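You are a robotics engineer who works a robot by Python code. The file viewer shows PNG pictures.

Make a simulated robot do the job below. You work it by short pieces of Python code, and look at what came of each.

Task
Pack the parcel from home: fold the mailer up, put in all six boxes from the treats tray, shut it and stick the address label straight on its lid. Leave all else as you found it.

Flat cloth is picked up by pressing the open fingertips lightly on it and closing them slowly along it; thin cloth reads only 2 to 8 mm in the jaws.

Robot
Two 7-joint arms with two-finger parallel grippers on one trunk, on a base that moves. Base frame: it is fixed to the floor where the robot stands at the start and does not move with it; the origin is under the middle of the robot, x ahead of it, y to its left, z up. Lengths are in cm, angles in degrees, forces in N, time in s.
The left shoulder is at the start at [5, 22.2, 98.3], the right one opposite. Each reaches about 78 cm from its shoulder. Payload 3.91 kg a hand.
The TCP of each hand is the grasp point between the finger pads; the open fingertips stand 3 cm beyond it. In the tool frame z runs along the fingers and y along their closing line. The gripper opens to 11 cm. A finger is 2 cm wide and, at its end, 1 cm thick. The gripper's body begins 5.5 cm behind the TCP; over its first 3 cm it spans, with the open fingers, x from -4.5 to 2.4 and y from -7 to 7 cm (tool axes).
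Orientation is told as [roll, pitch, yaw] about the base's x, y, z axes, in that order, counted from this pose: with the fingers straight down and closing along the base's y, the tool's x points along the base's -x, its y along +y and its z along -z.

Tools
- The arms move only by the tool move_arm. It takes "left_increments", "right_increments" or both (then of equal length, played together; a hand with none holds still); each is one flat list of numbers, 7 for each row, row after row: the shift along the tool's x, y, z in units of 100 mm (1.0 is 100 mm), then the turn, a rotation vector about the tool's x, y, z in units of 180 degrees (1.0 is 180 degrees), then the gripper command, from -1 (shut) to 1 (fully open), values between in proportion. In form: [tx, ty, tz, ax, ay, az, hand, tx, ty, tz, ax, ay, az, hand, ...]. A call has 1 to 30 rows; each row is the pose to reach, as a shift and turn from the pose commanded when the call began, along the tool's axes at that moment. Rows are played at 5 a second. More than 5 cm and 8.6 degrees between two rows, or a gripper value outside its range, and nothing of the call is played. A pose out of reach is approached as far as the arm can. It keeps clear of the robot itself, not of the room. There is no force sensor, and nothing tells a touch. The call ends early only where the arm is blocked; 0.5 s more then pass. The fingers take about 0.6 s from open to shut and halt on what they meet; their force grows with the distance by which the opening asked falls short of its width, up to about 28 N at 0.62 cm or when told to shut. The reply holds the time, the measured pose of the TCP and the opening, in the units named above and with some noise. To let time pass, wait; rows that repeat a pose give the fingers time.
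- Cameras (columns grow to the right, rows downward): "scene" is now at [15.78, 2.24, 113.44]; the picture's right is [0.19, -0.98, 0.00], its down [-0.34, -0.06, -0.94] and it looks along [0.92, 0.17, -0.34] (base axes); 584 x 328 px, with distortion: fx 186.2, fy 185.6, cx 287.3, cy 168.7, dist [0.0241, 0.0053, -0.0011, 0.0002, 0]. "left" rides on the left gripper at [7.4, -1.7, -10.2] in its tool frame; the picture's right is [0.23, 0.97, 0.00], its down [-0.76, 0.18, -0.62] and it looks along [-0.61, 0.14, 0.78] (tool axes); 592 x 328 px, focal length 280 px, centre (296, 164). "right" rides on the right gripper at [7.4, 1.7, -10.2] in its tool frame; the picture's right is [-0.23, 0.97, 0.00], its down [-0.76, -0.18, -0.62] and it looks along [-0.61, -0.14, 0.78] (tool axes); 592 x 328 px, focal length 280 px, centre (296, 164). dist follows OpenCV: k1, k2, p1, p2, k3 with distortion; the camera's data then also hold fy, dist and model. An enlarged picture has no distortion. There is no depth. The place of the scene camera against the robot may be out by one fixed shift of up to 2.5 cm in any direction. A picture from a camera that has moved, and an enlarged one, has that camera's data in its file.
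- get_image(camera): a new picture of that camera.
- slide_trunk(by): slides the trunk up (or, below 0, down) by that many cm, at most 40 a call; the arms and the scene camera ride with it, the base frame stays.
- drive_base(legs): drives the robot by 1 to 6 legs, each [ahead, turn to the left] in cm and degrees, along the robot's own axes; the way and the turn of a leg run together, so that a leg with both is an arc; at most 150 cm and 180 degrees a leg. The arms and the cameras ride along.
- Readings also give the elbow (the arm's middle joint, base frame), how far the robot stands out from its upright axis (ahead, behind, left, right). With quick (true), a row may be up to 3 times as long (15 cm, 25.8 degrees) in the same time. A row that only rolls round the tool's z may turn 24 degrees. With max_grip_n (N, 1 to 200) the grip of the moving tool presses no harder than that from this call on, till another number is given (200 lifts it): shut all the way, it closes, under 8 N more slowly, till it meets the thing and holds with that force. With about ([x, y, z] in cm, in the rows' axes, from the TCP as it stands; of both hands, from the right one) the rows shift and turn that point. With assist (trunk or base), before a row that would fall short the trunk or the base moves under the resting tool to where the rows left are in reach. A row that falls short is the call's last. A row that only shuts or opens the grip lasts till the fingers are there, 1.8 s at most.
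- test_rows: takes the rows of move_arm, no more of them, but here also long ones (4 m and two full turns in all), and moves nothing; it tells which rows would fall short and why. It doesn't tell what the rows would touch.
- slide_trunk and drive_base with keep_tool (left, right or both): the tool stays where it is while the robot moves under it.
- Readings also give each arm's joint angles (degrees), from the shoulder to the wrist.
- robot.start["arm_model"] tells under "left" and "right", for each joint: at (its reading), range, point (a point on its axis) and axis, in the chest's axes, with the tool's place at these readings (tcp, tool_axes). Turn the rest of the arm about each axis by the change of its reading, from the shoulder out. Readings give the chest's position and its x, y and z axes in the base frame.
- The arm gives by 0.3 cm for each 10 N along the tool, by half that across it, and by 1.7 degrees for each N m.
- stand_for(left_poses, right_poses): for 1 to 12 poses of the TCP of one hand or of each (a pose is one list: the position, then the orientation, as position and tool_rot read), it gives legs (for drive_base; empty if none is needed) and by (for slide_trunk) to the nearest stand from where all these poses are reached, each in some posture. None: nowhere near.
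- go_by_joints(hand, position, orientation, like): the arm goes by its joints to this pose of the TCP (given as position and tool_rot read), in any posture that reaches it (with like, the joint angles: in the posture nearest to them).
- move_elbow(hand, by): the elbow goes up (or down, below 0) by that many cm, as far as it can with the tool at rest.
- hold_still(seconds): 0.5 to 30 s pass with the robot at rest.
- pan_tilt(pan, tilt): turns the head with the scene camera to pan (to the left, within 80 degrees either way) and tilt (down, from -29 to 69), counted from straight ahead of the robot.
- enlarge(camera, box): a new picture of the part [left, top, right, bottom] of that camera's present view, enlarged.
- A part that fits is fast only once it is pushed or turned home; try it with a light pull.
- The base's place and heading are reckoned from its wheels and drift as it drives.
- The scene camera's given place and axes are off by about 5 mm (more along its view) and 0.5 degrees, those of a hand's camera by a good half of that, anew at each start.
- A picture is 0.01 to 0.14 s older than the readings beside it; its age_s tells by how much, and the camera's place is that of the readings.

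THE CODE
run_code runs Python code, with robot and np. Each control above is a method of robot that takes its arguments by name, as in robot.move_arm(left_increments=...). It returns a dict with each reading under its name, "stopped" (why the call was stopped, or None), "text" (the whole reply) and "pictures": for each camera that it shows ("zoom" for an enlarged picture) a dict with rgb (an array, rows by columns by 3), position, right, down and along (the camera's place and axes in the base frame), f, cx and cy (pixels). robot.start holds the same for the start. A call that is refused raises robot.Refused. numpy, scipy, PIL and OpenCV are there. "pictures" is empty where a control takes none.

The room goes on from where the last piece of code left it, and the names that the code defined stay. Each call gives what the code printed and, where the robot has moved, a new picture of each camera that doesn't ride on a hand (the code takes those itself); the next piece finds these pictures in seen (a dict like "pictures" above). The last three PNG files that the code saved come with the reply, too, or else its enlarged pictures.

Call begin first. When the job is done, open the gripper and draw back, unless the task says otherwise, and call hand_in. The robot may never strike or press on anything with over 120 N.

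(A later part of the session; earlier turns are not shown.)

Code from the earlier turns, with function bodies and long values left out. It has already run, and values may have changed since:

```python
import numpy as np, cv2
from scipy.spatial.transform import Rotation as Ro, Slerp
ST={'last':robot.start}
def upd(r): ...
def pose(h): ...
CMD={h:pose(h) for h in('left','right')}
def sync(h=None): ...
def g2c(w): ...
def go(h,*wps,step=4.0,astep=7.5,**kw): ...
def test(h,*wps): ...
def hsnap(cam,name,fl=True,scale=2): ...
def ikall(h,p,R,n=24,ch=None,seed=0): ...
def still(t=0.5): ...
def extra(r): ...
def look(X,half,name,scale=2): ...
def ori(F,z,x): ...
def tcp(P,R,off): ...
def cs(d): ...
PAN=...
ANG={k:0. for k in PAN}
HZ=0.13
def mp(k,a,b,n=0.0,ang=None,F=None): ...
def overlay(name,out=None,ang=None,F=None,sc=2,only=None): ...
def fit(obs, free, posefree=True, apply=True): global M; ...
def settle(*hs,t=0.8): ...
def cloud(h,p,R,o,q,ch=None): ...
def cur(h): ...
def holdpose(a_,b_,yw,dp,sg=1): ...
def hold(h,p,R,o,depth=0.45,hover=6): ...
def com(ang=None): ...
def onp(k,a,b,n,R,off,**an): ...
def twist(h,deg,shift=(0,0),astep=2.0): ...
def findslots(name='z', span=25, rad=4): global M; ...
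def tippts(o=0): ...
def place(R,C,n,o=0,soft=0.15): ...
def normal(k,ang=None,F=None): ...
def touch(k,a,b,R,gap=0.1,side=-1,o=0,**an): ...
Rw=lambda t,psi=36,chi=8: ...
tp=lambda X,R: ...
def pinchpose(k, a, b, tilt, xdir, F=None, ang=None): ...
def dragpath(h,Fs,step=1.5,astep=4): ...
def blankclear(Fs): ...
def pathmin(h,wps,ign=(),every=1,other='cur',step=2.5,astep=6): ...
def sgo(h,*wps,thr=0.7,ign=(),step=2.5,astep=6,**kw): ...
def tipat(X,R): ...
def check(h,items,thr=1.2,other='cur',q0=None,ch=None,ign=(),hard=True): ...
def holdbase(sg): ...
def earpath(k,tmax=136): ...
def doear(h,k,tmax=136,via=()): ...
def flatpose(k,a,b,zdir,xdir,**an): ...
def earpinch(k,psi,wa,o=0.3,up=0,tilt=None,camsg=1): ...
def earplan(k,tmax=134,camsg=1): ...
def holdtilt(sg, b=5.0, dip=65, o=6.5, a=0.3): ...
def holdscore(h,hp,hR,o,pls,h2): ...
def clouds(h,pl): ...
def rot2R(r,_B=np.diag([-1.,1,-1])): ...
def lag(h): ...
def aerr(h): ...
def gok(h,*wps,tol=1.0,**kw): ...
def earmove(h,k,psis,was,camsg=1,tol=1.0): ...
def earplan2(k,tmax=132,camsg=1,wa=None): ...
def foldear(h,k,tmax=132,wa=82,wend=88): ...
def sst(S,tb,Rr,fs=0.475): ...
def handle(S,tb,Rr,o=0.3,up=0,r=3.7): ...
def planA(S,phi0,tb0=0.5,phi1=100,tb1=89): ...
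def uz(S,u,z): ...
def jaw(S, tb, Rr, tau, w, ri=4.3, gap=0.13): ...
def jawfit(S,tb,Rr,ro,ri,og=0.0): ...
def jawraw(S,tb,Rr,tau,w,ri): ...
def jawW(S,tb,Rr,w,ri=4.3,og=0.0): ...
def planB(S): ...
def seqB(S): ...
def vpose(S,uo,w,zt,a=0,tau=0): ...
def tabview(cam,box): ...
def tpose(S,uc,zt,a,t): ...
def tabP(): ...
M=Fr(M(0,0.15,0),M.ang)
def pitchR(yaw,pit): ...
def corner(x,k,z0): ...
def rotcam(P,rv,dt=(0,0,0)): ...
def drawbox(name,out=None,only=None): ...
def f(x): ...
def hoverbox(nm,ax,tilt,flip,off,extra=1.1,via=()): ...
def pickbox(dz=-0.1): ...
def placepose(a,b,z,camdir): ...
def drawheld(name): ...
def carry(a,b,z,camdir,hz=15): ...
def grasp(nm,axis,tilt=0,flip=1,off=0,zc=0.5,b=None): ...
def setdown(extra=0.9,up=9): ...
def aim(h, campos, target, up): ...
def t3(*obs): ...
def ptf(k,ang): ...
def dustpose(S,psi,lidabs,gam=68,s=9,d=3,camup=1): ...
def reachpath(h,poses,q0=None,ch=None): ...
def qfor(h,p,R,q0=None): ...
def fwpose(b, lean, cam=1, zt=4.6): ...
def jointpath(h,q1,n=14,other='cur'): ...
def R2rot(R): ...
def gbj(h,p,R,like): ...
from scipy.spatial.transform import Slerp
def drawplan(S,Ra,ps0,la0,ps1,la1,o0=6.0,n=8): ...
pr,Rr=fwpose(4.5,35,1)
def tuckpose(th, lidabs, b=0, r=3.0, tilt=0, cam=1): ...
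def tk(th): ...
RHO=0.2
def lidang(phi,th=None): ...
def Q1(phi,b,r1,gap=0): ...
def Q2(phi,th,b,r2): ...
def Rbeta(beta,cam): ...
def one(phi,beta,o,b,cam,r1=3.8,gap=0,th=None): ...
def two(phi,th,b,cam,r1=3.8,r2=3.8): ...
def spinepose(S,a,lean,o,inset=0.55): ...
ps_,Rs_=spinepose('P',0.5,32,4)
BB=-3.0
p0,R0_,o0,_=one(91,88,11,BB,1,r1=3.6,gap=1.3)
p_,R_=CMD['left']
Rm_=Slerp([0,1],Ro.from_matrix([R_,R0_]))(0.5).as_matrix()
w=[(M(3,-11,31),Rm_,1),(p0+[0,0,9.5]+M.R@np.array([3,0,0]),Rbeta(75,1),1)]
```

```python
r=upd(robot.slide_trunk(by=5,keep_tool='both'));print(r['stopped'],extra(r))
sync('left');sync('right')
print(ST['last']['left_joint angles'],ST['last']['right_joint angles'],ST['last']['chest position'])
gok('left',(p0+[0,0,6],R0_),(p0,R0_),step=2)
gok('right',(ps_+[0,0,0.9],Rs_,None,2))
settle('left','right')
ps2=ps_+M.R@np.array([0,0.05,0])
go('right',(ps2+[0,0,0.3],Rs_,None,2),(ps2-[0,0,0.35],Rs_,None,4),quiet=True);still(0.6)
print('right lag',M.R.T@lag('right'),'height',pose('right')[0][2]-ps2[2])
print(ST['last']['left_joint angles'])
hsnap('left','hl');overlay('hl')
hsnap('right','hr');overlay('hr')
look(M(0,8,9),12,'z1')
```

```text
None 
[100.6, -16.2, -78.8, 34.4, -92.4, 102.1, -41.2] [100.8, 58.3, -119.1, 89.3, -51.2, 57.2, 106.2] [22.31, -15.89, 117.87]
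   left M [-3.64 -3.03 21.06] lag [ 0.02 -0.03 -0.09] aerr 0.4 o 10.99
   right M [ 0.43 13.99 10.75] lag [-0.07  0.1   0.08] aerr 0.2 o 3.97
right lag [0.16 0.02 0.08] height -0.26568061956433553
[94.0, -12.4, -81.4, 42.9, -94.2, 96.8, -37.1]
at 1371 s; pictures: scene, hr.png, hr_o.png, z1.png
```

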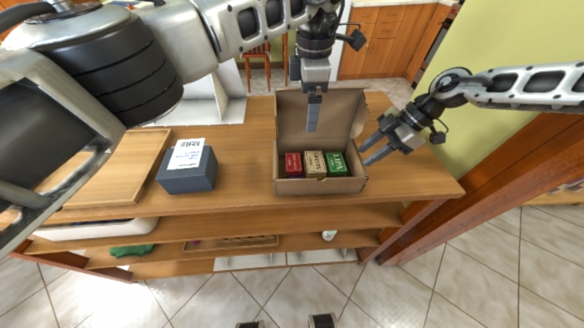

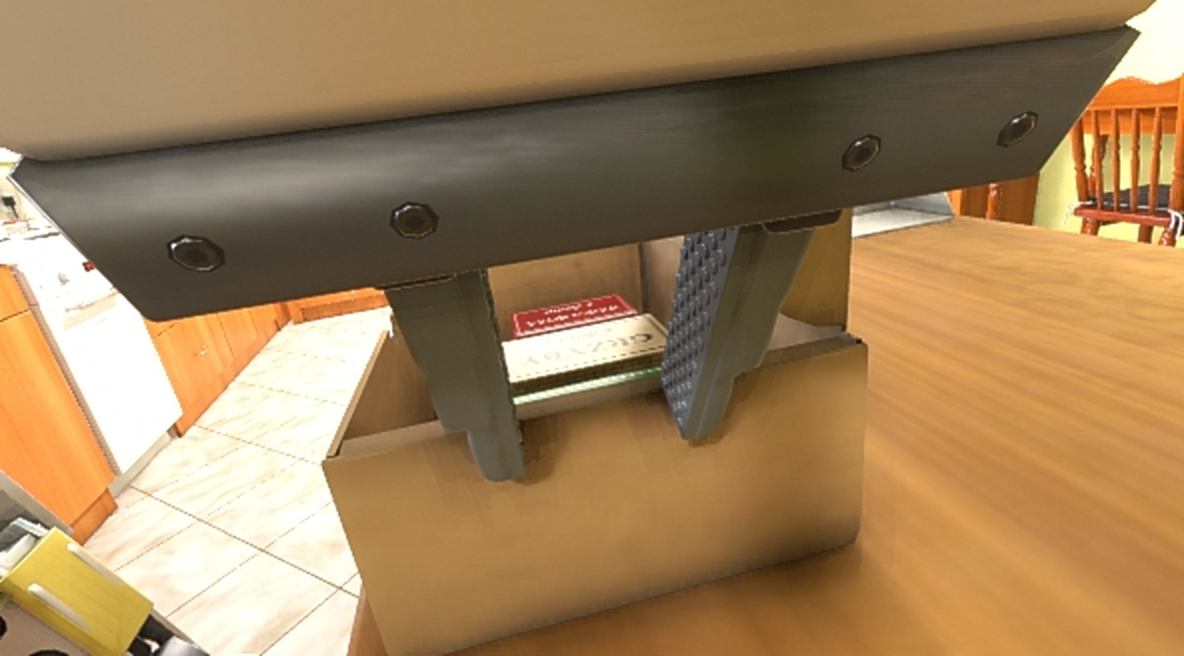

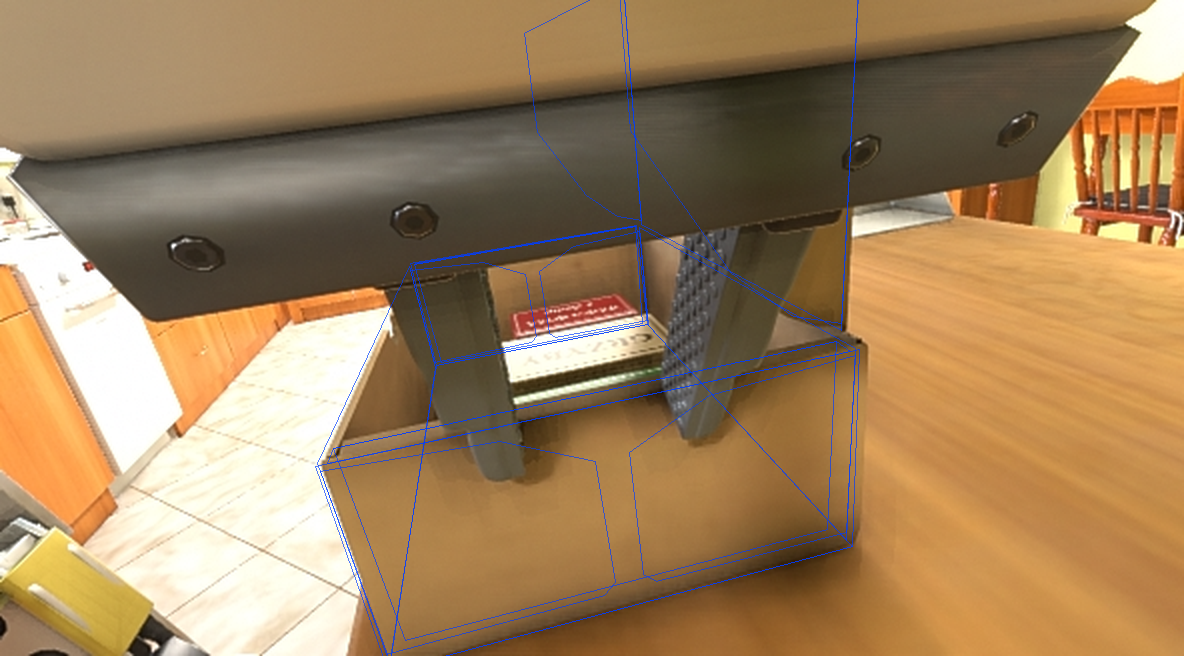

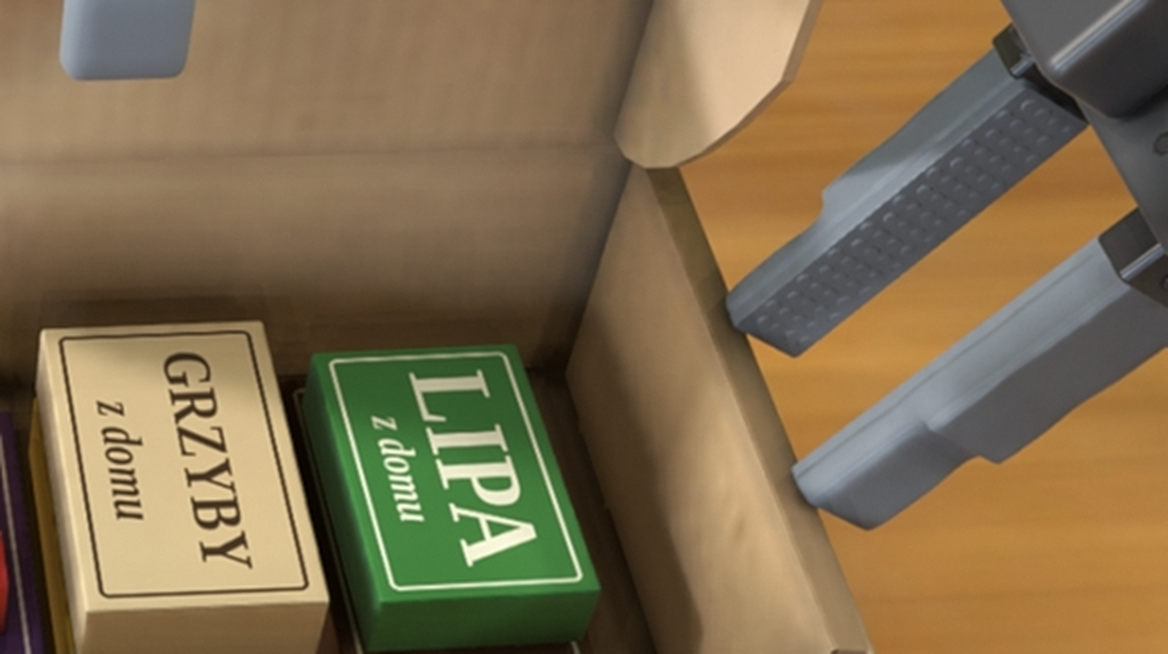

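```python
go('right',(ps2-[0,0,0.62]+M.R@np.array([0,-0.08,0]),Rs_,None,3),quiet=True);still(0.6)
print('right lag',M.R.T@lag('right'),'height',pose('right')[0][2]-ps2[2])
def betaA(phi): return np.interp(phi,[36,50,70,92],[102,96,90,88])
its=[one(phi,betaA(phi),11,BB,1,r1=3.65) for phi in np.arange(92,54,-4)]
print(test('left',*[it[:2] for it in its]))
gok('left',(its[0][0],its[0][1],None,2),*[(it[0],it[1],None,2) for it in its[1:]])
still(0.5)
A1={**ANG,**its[-1][3]}
print('right lag',M.R.T@lag('right'))
hsnap('left','hl');overlay('hl',ang=A1)
hsnap('right','hr');overlay('hr',ang=A1)
look(M(0,0,11),20,'z1');overlay('z1',ang=A1)
```

```text
right lag [0.06 0.01 0.4 ] height -0.21568061956433837
every row is in reach
   left M [ 3.7  -2.96 19.98] lag [-0.03  0.04 -0.06] aerr 0.5 o 10.99
right lag [ 0.05 -0.    0.4 ]
at 1377 s; pictures: scene, hr_o.png, z1.png, z1_o.png
```

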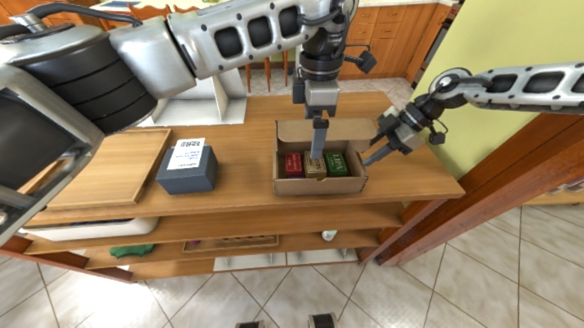

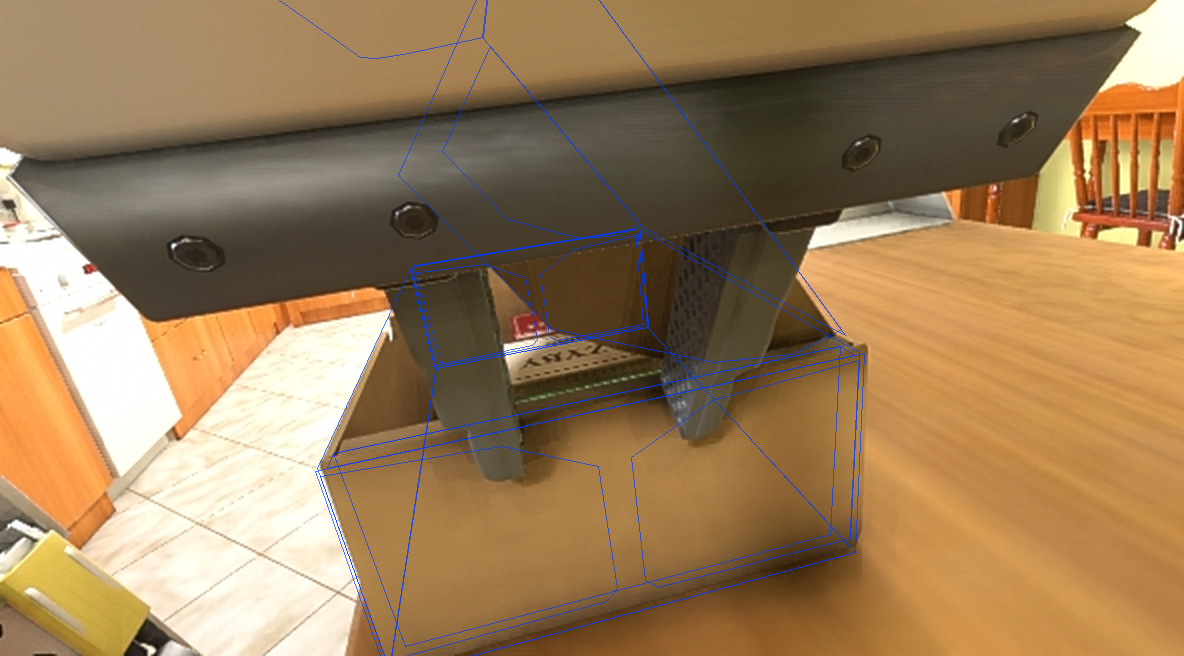

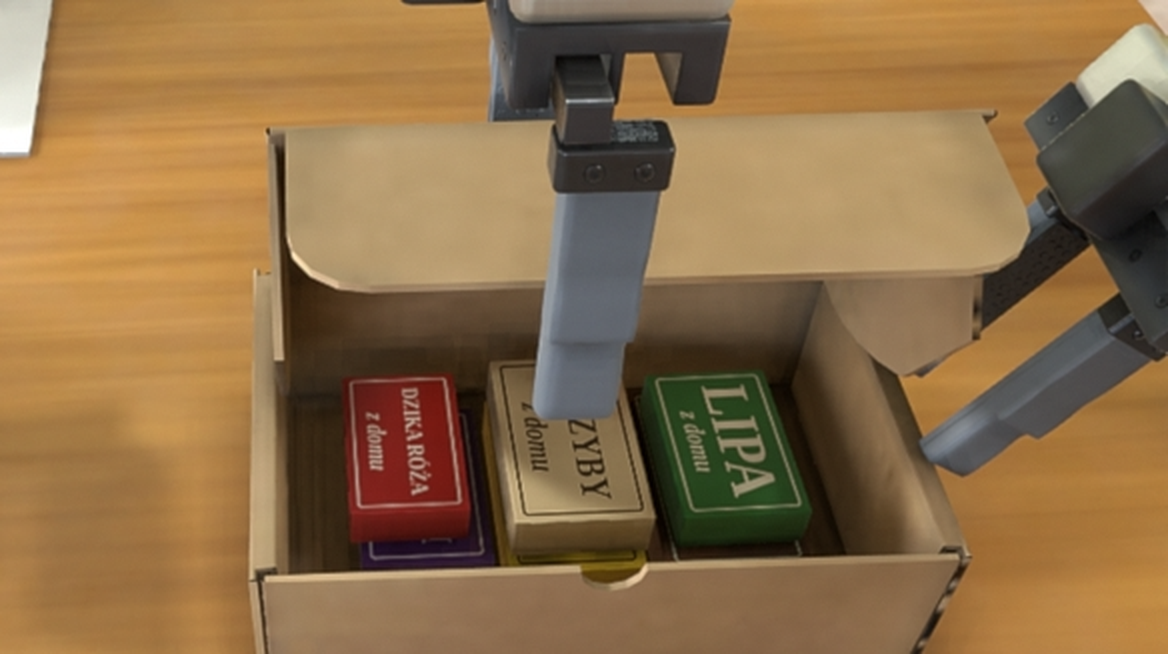

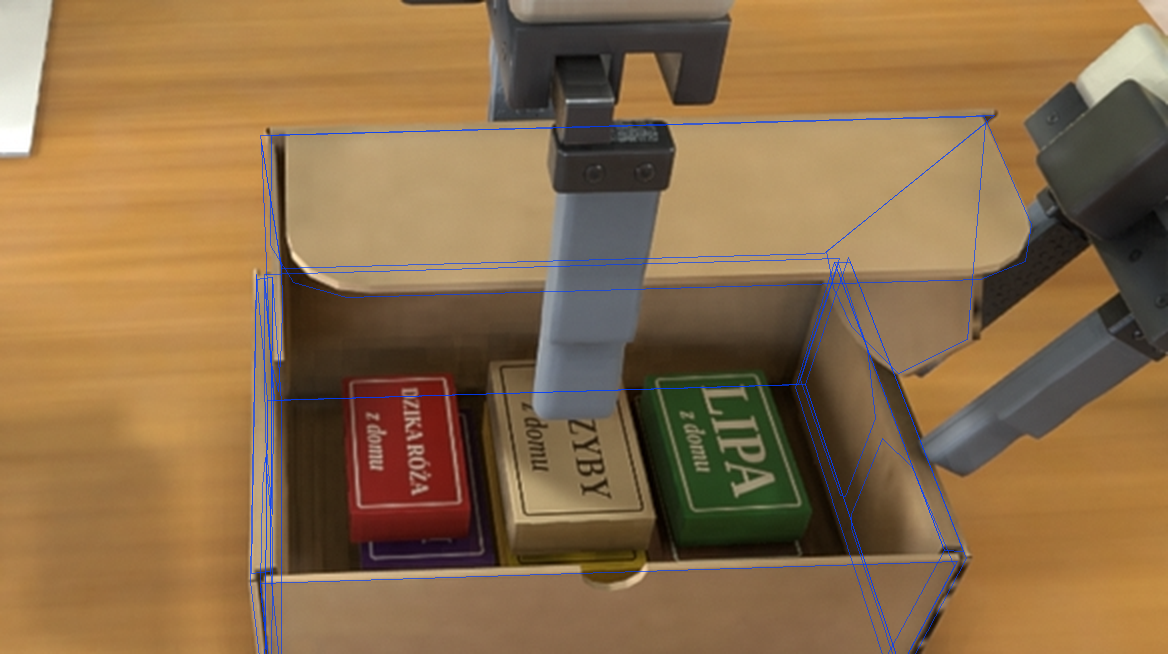

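```python
its=[one(phi,betaA(phi),11,BB,1,r1=3.7) for phi in (52,48,44,40,36)]
it2=two(36,42,BB,1,3.7,3.7)
print(it2[1],it2[0][2])
its+=[one(36,it2[1],11,BB,1,r1=3.7)]+[one(36,it2[1],o,BB,1,r1=3.7) for o in np.linspace(10,it2[0][2],5)]
ANG['tuck']=59.5
check('left',its,thr=1.5,ign=('fing-lid',))
gok('left',*[(it[0],it[1],g2c(it[2]),2) for it in its])
still(0.5)
A1={**ANG,**lidang(36)}
print('right lag',M.R.T@lag('right'))
hsnap('right','hr');overlay('hr',ang=A1)
hsnap('left','hl');overlay('hl',ang=A1)
look(M(2,0,11),20,'z1');overlay('z1',ang=A1)
```

```text
105.00000000000011 6.745018002779183
0  [ 90  -5 -80  66 -89 101 -21] {}
1  [ 89  -5 -80  66 -88 101 -21] {}
2  [ 89  -5 -80  66 -87 102 -21] {}
3  [ 88  -5 -80  66 -86 102 -21] {}
4  [ 87  -5 -80  65 -86 103 -21] {}
5  [ 87  -6 -79  61 -84 105 -23] {}
6  [ 87  -7 -79  60 -84 104 -24] {}
7  [ 87  -7 -80  58 -84 104 -25] {}
8  [ 87  -8 -80  57 -84 104 -26] {}
9  [ 87  -8 -80  55 -85 104 -28] {}
10  [ 88  -9 -80  53 -85 104 -29] {'fing-tuck': 1.0}
   left M [ 3.98 -2.9  17.95] lag [0.22 0.1  0.09] aerr 0.6 o 6.78
right lag [ 0.03 -0.05  0.38]
at 1382 s; pictures: scene, hl_o.png, z1.png, z1_o.png
```

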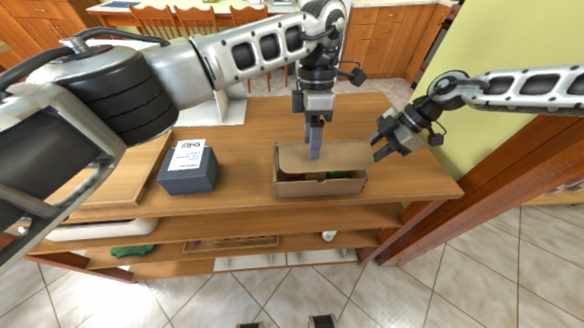

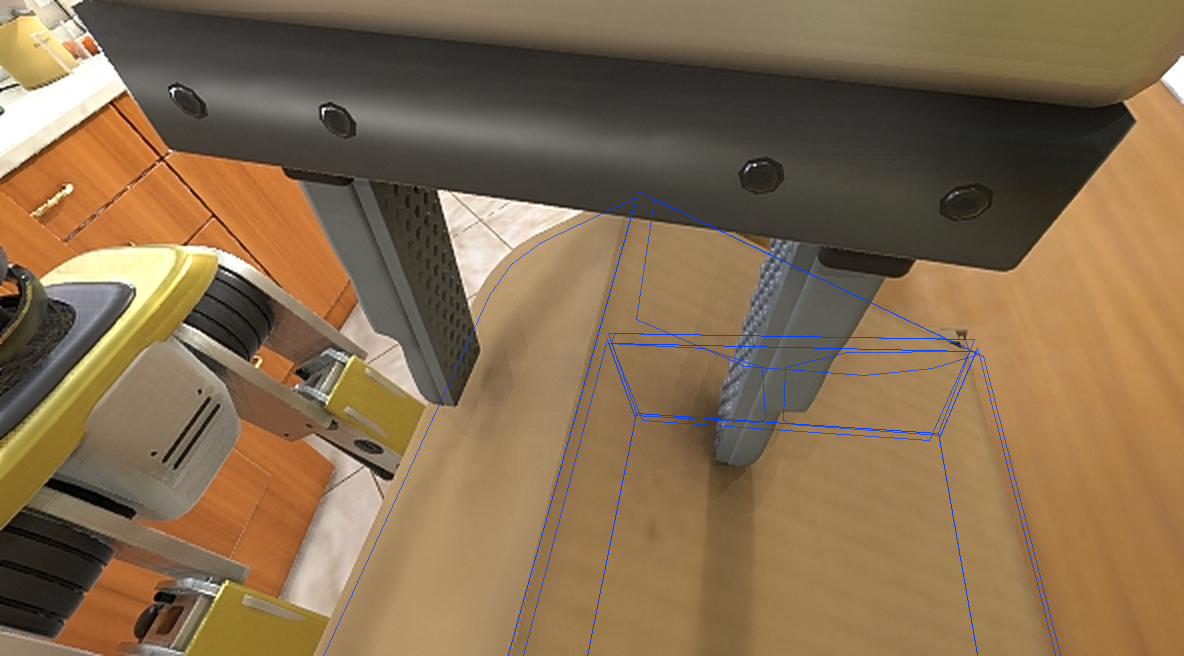

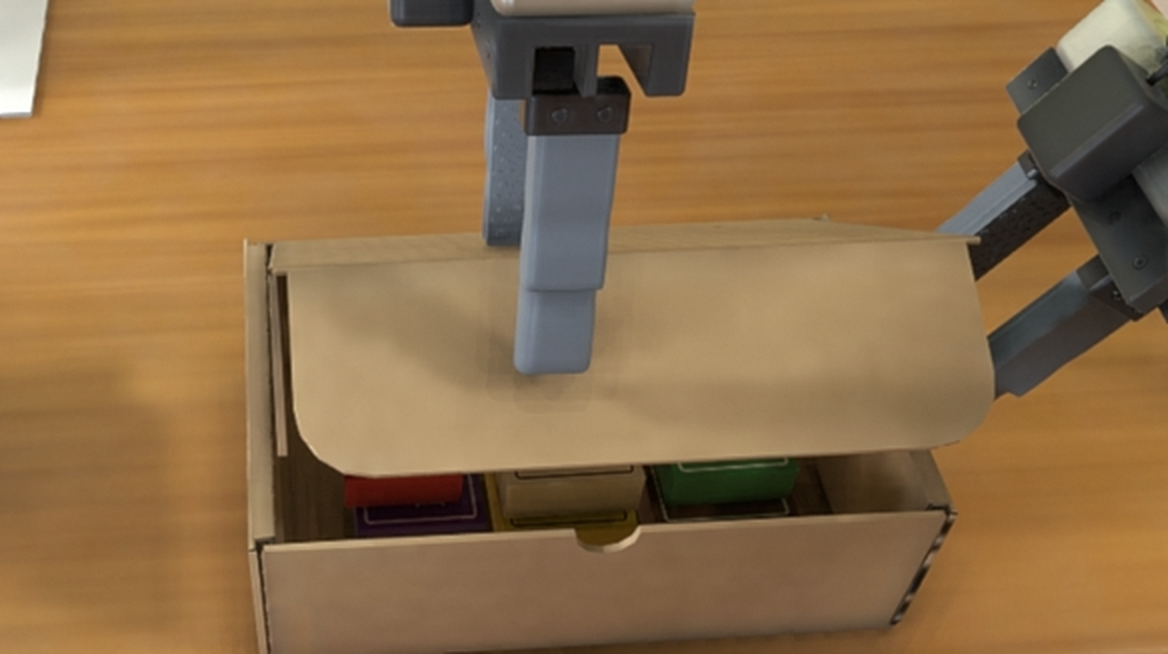

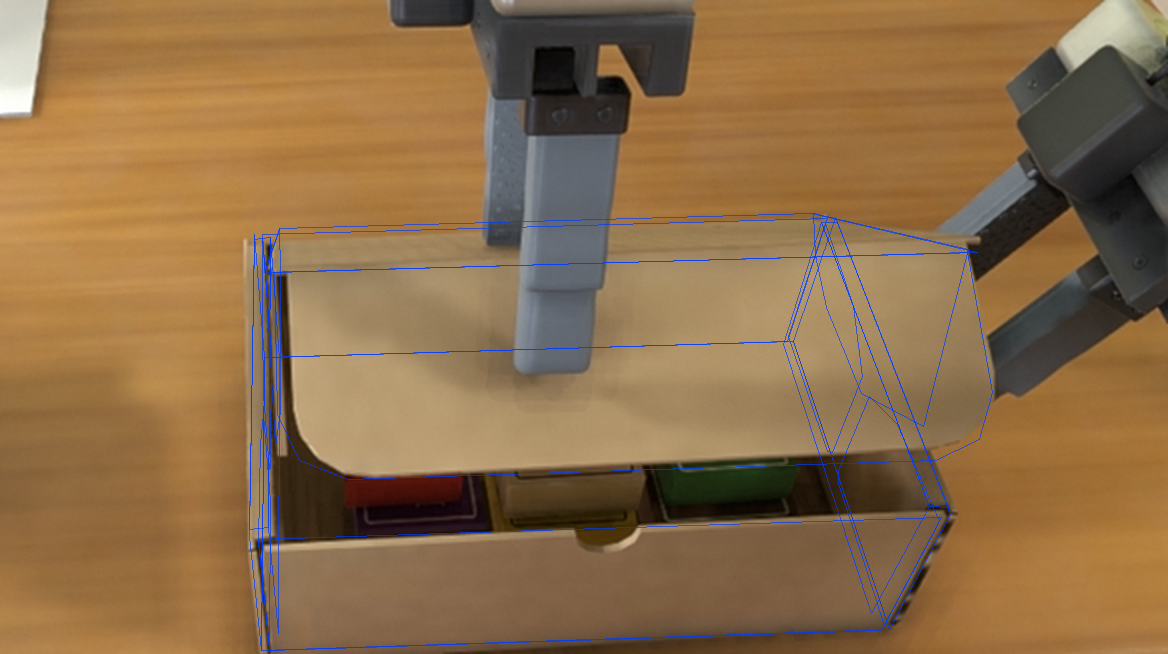

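```python
def sq(th): return max(0,(th-60)/48*0.26)
its=[two(phi,th,BB,1,3.7,3.7)[0] for phi,th in ((36,60),(35.5,73),(35,85),(34.5,95),(34,105))]
ths=(60,73,85,95,105)
print([round(it[2]-sq(t),2) for it,t in zip(its,ths)])
check('left',its,thr=1.5,ign=('fing-lid','fing-tuck'))
gok('left',*[(it[0],it[1],g2c(it[2]-sq(t)),2) for it,t in zip(its,ths)])
still(0.5)
A1={**ANG,**its[-1][3]}
print('right lag',M.R.T@lag('right'),'open',ST['last']['left_opening'],its[-1][2])
hsnap('right','hr');overlay('hr',ang=A1)
hsnap('left','hl');overlay('hl',ang=A1)
look(M(2,0,11),20,'z1');overlay('z1',ang=A1)
```

```text
[np.float64(6.34), np.float64(5.87), np.float64(5.37), np.float64(4.9), np.float64(4.38)]
0  [ 88  -5 -83  65 -89  98 -22] {}
1  [ 89  -2 -85  73 -94  94 -17] {}
2  [ 89  -1 -87  80 -99  91 -12] {}
3  [  89    0  -89   85 -104   89   -8] {}
4  [  90    1  -91   89 -109   88   -4] {}
   left M [ 4.74 -2.96 15.81] lag [0.2  0.04 0.03] aerr 0.8 o 4.55
right lag [ 0.17 -0.07  0.47] open 4.37 4.628447779256745
at 1385 s; pictures: scene, hl_o.png, z1.png, z1_o.png
```

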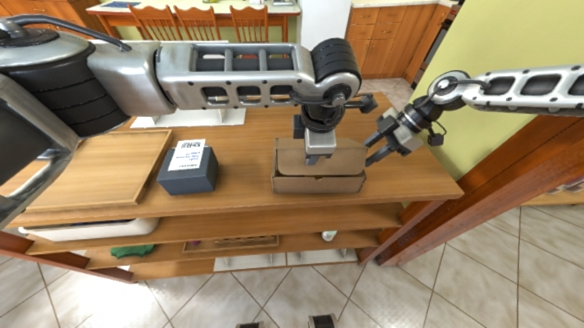

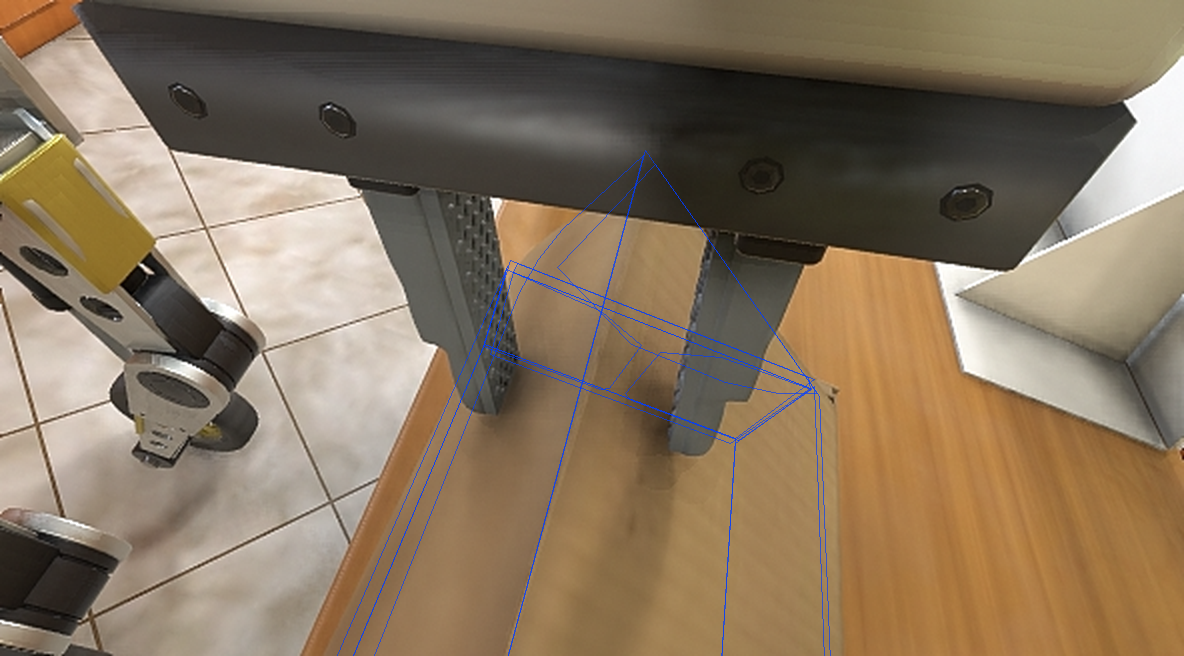

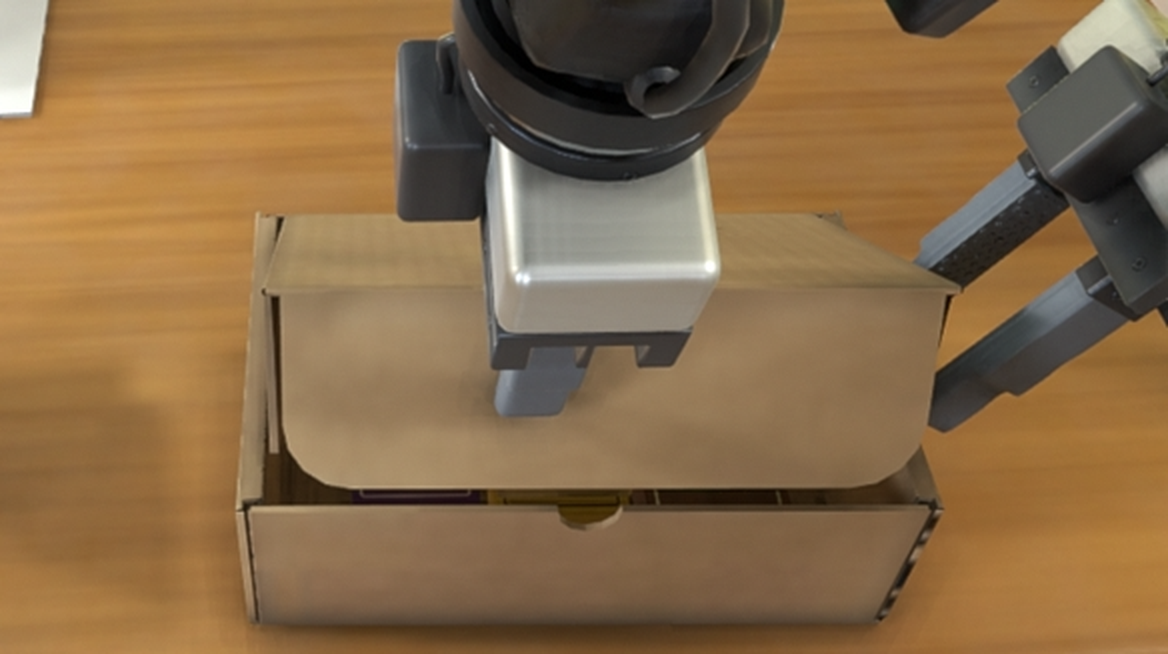

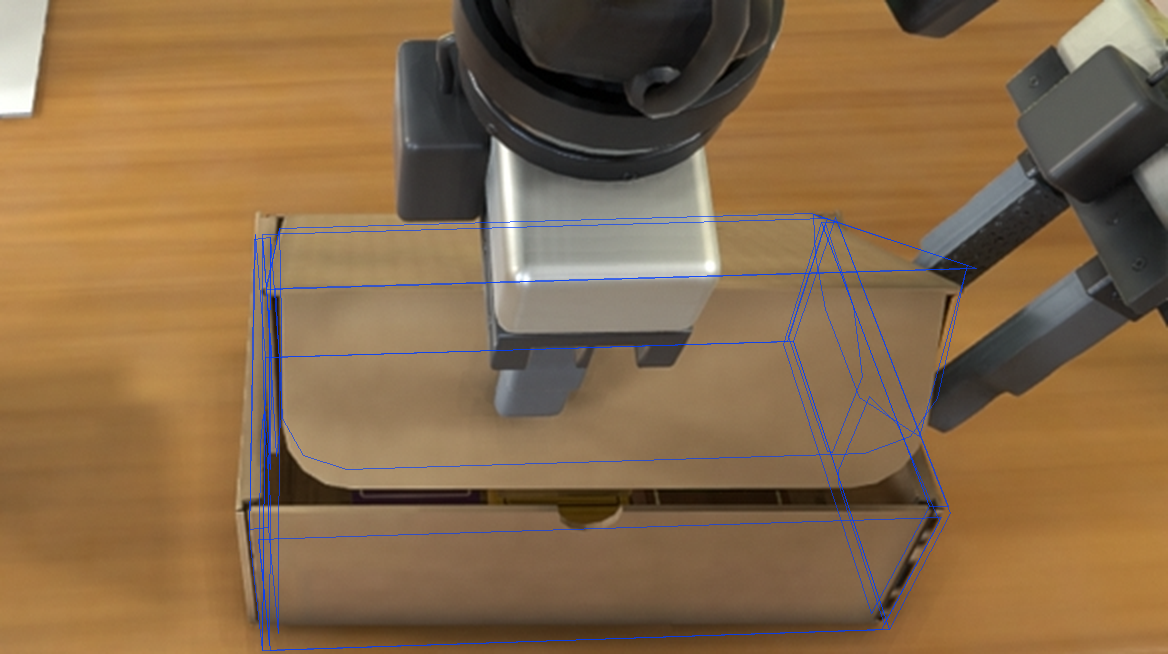

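```python
ANG.update(its[-1][3])
PAN['tuck']=('lid',(-29.3,0),(-1,0),[(-29.3,-10.3),(-29.3,10.3),(-33.8,10.3),(-35.2,9.7),(-35.75,8.3),(-35.75,-8.3),(-35.2,-9.7),(-33.8,-10.3)])
look(M(5,0,10),15,'z2')
obs=[('z1',250,506,'front',14.65,-11.5),('z1',932,505,'front',14.65,11.5),('z1',256,622,'front',7.55,-11.5),('z1',882,621,'front',7.55,11.5),
('z1',264,292,'lid',-29.3,-10.8),('z1',959,291,'lid',-29.3,10.8),('z1',350,488,'tuck',-35.75,-8.3),('z1',862,487,'tuck',-35.75,8.3),('z1',284,217,'lid',-14.65,-10.8),('z1',815,214,'lid',-14.65,10.8)]
Mold=M
fit(obs,['lid','tuck'])
print('phi',180-ANG['lid']-ANG['back'],'moved',Mold.inv(M.o),M.ang-Mold.ang)
overlay('hl');overlay('hr');overlay('z2')
p_,R_=pose('left');o=ST['last']['left_opening']
for sgn in(1,-1):
    X=p_+R_@np.array([0,sgn*(o/2+RHO),3-RHO])
    for k in('lid','tuck'):
        Rk,tk_=ptf(k,ANG);print(sgn,k,(Rk.T@(M.inv(X)-tk_)-[-29.3,0,HZ]).round(2))
```

```text
Fr([ 72.24 -21.36  84.03],182.60) {'lid': 60.1, 'tuck': 88.3} res cm [0.22 0.15 0.32 0.37 0.05 0.16 0.16 0.05 0.29 0.27]
phi 30.528968669175654 moved [-0.73  0.01  0.  ] -1.949927322341523
1 lid [-0.38 -2.77  3.22]
1 tuck [-3.22 -2.77 -0.29]
-1 lid [ 2.74 -2.86 -0.39]
-1 tuck [ 0.47 -2.86  2.73]
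at 1385 s; pictures: hl_o.png, hr_o.png, z2_o.png
```

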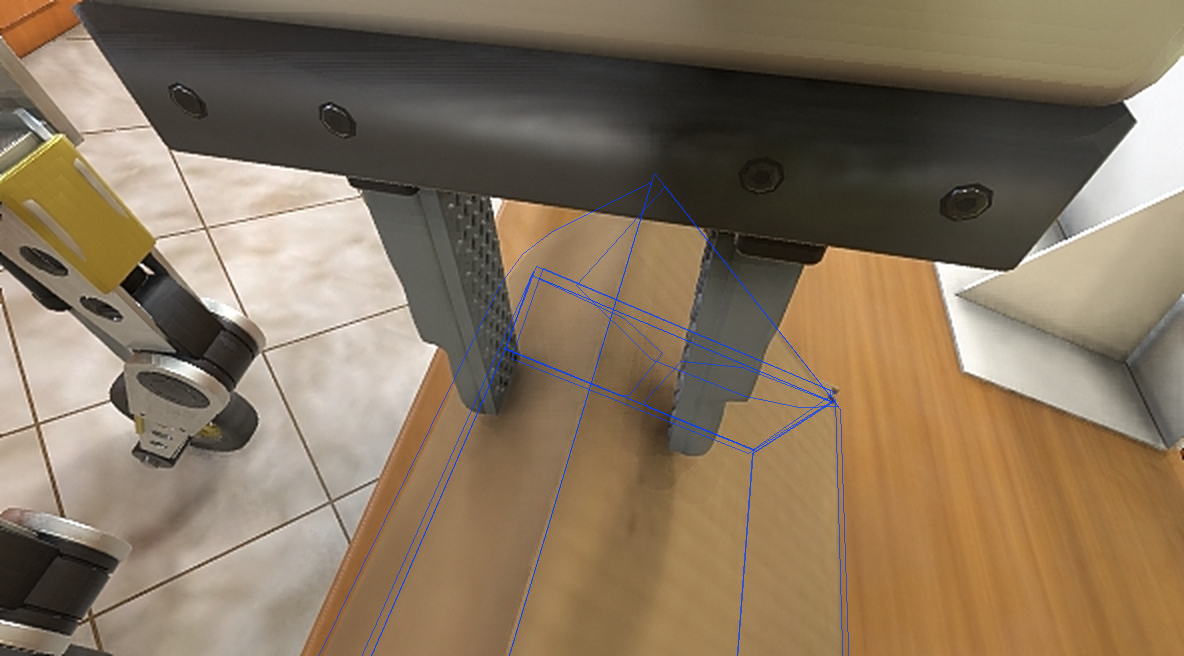

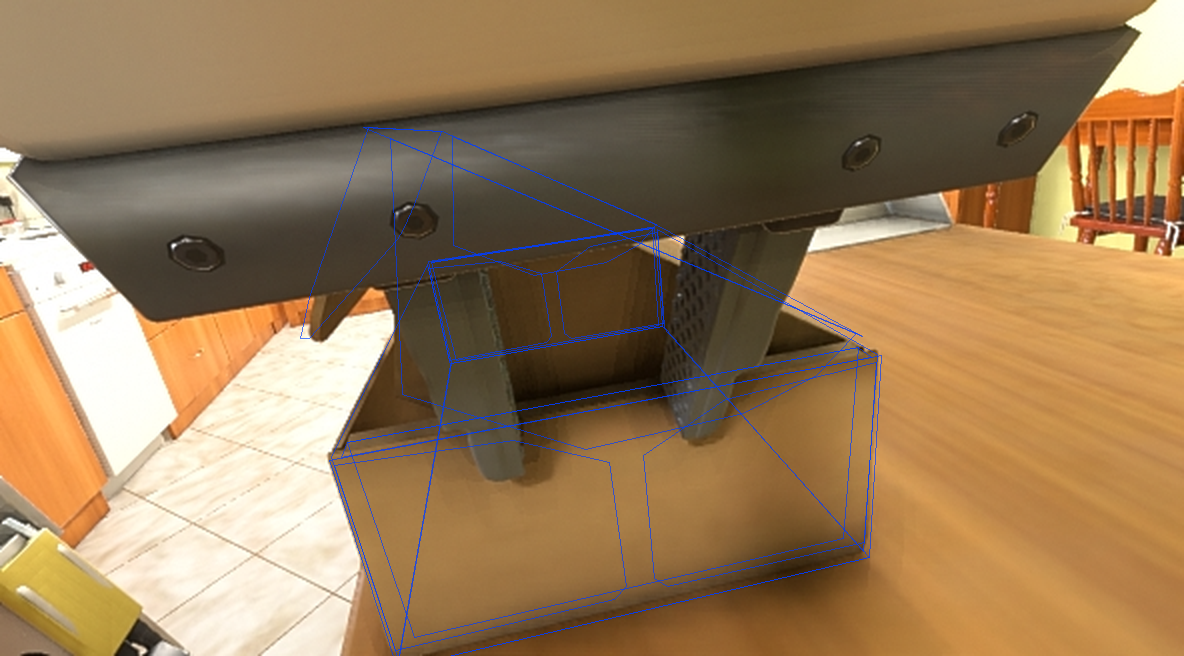

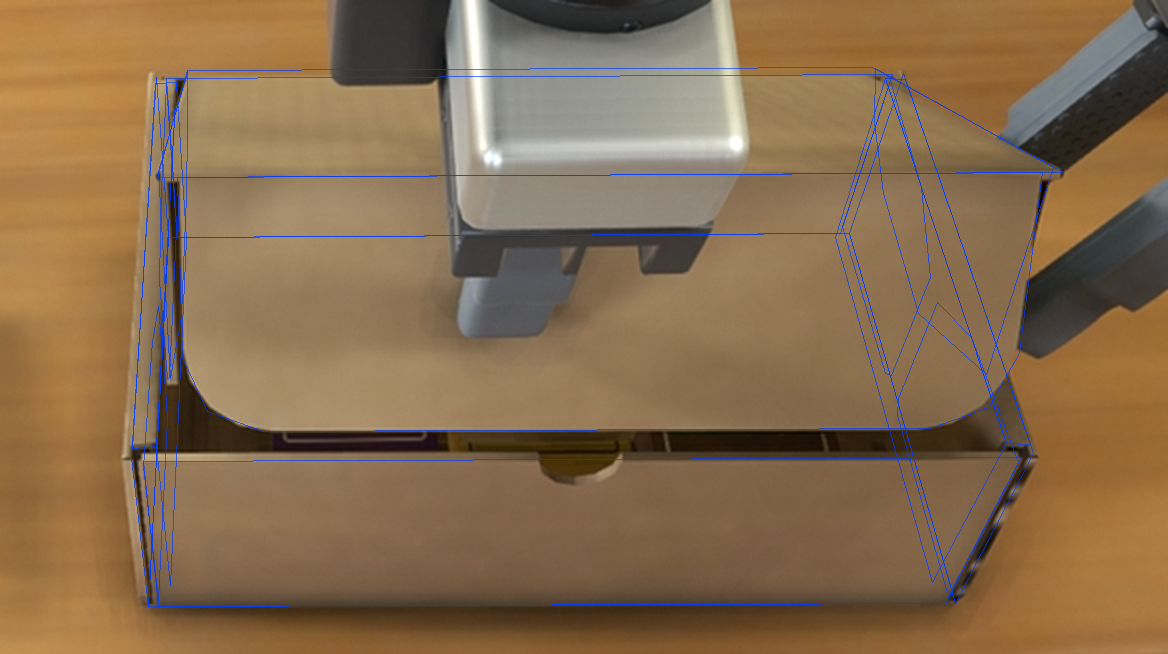

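```python
r1_,r2_=2.75,3.2
base_=two(30.5,89,BB,1,r1_,r2_);print(base_[1],base_[0][2],M.R.T@(base_[0][0]-CMD['left'][0]))
pc,Rc=CMD['left'];oc=4.38
def rel(phi,th):
    it,be=two(phi,th,BB,1,r1_,r2_)
    dR=it[1]@base_[0][1].T
    return pc+(it[0]-base_[0][0]),dR@Rc,oc+it[2]-base_[0][2]
print([round(rel(30.5,t)[2],2) for t in (89,95,100,105,110,115)])
p_,R_=CMD['right']
go('right',(p_-[0,0,0.2],R_,None,2),quiet=True)
it=rel(30.5,99.5)
gok('left',(it[0],it[1],g2c(it[2]),3))
still(0.5)
A1={**ANG,**lidang(30.5,99.5)}
print('right lag',M.R.T@lag('right'),'open',ST['last']['left_opening'],it[2])
hsnap('right','hr');overlay('hr',ang=A1)
hsnap('left','hl');overlay('hl',ang=A1)
look(M(5,0,10),15,'z2');overlay('z2',ang=A1)
```

```text
72.16597018348615 4.316997256523814 [ 0.19 -0.17  0.01]
[np.float64(4.38), np.float64(4.18), np.float64(4.01), np.float64(3.82), np.float64(3.63), np.float64(3.44)]
   left M [ 5.7  -2.88 15.57] lag [ 0.31 -0.05  0.05] aerr 0.4 o 4.06
right lag [-0.04  0.04  0.43] open 4.01 4.024717207152735
at 1387 s; pictures: scene, hl_o.png, z2.png, z2_o.png
```

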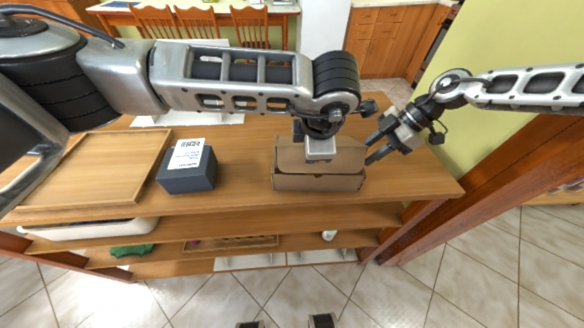

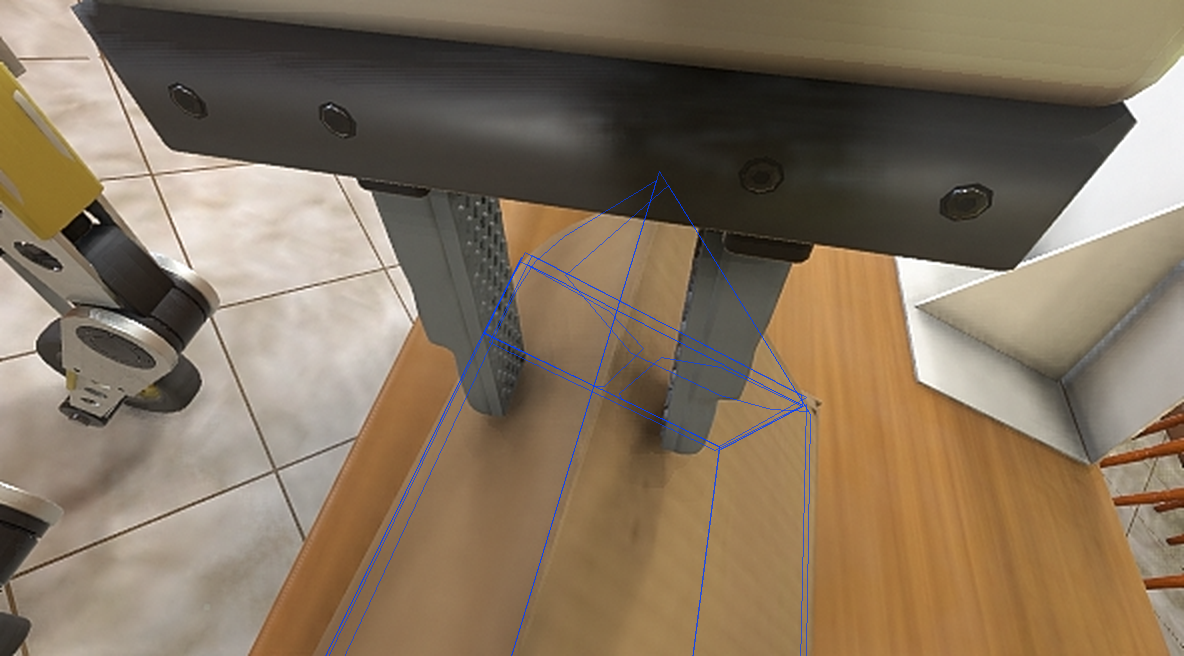

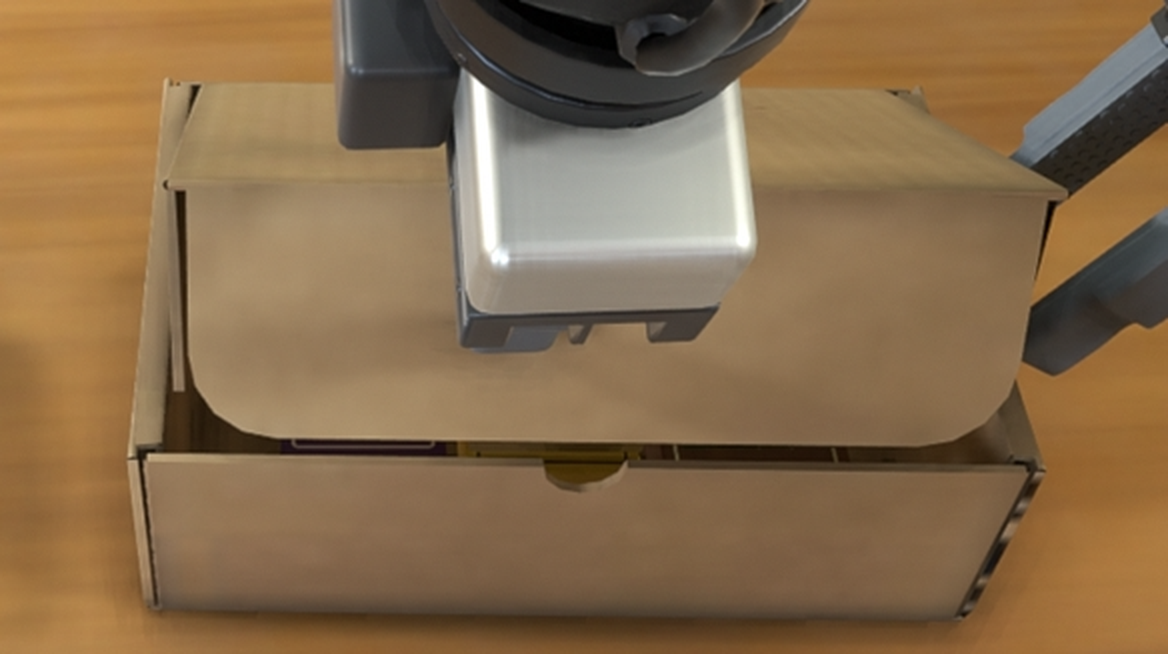

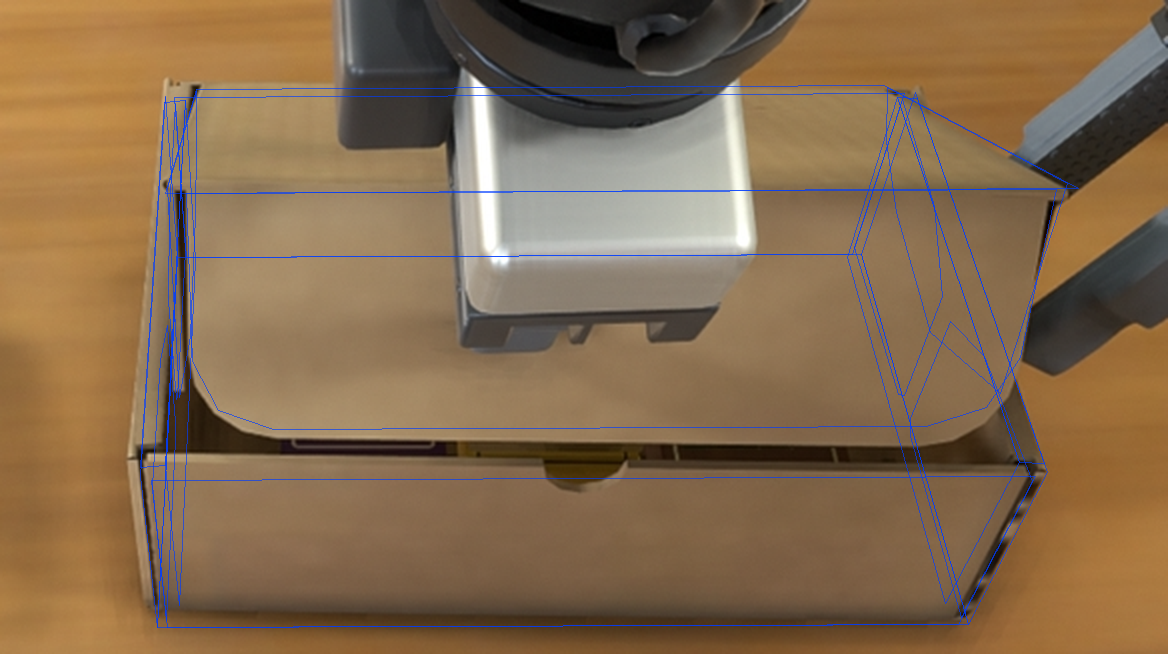

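```python
obs=[('z2',147,455,'front',14.65,-11.5),('z2',1030,465,'front',14.65,11.5),('z2',156,607,'front',7.55,-11.5),('z2',960,618,'front',7.55,11.5),
('z2',166,185,'lid',-29.3,-10.8),('z2',1067,196,'lid',-29.3,10.8),('z2',280,438,'tuck',-35.75,-8.3),('z2',915,446,'tuck',-35.75,8.3),('z2',203,86,'lid',-14.65,-10.8),('z2',885,91,'lid',-14.65,10.8)]
Mold=M
fit(obs,['lid','tuck'])
print('phi',180-ANG['lid']-ANG['back'],'moved',Mold.inv(M.o),M.ang-Mold.ang)
def tipsrel(h='left'):
    p_,R_=pose(h);o=ST['last'][h+'_opening']
    for sgn in(1,-1):
        X=p_+R_@np.array([0,sgn*(o/2+RHO),3-RHO])
        for k in('lid','tuck'):
            Rk,tk_=ptf(k,ANG);print(sgn,k,(Rk.T@(M.inv(X)-tk_)-[-29.3,0,HZ]).round(2))
tipsrel()
overlay('hl');overlay('hr');overlay('z2')
```

```text
Fr([ 72.64 -21.35  84.03],181.50) {'lid': 61.6, 'tuck': 93.4} res cm [0.17 0.16 0.25 0.23 0.16 0.09 0.31 0.25 0.28 0.3 ]
phi 29.074074923927057 moved [-0.4   0.01  0.  ] -1.1044787606128637
1 lid [-0.34 -2.72  3.09]
1 tuck [-3.07 -2.72 -0.53]
-1 lid [ 2.25 -2.92 -0.47]
-1 tuck [ 0.33 -2.92  2.28]
at 1387 s; pictures: hl_o.png, hr_o.png, z2_o.png
```

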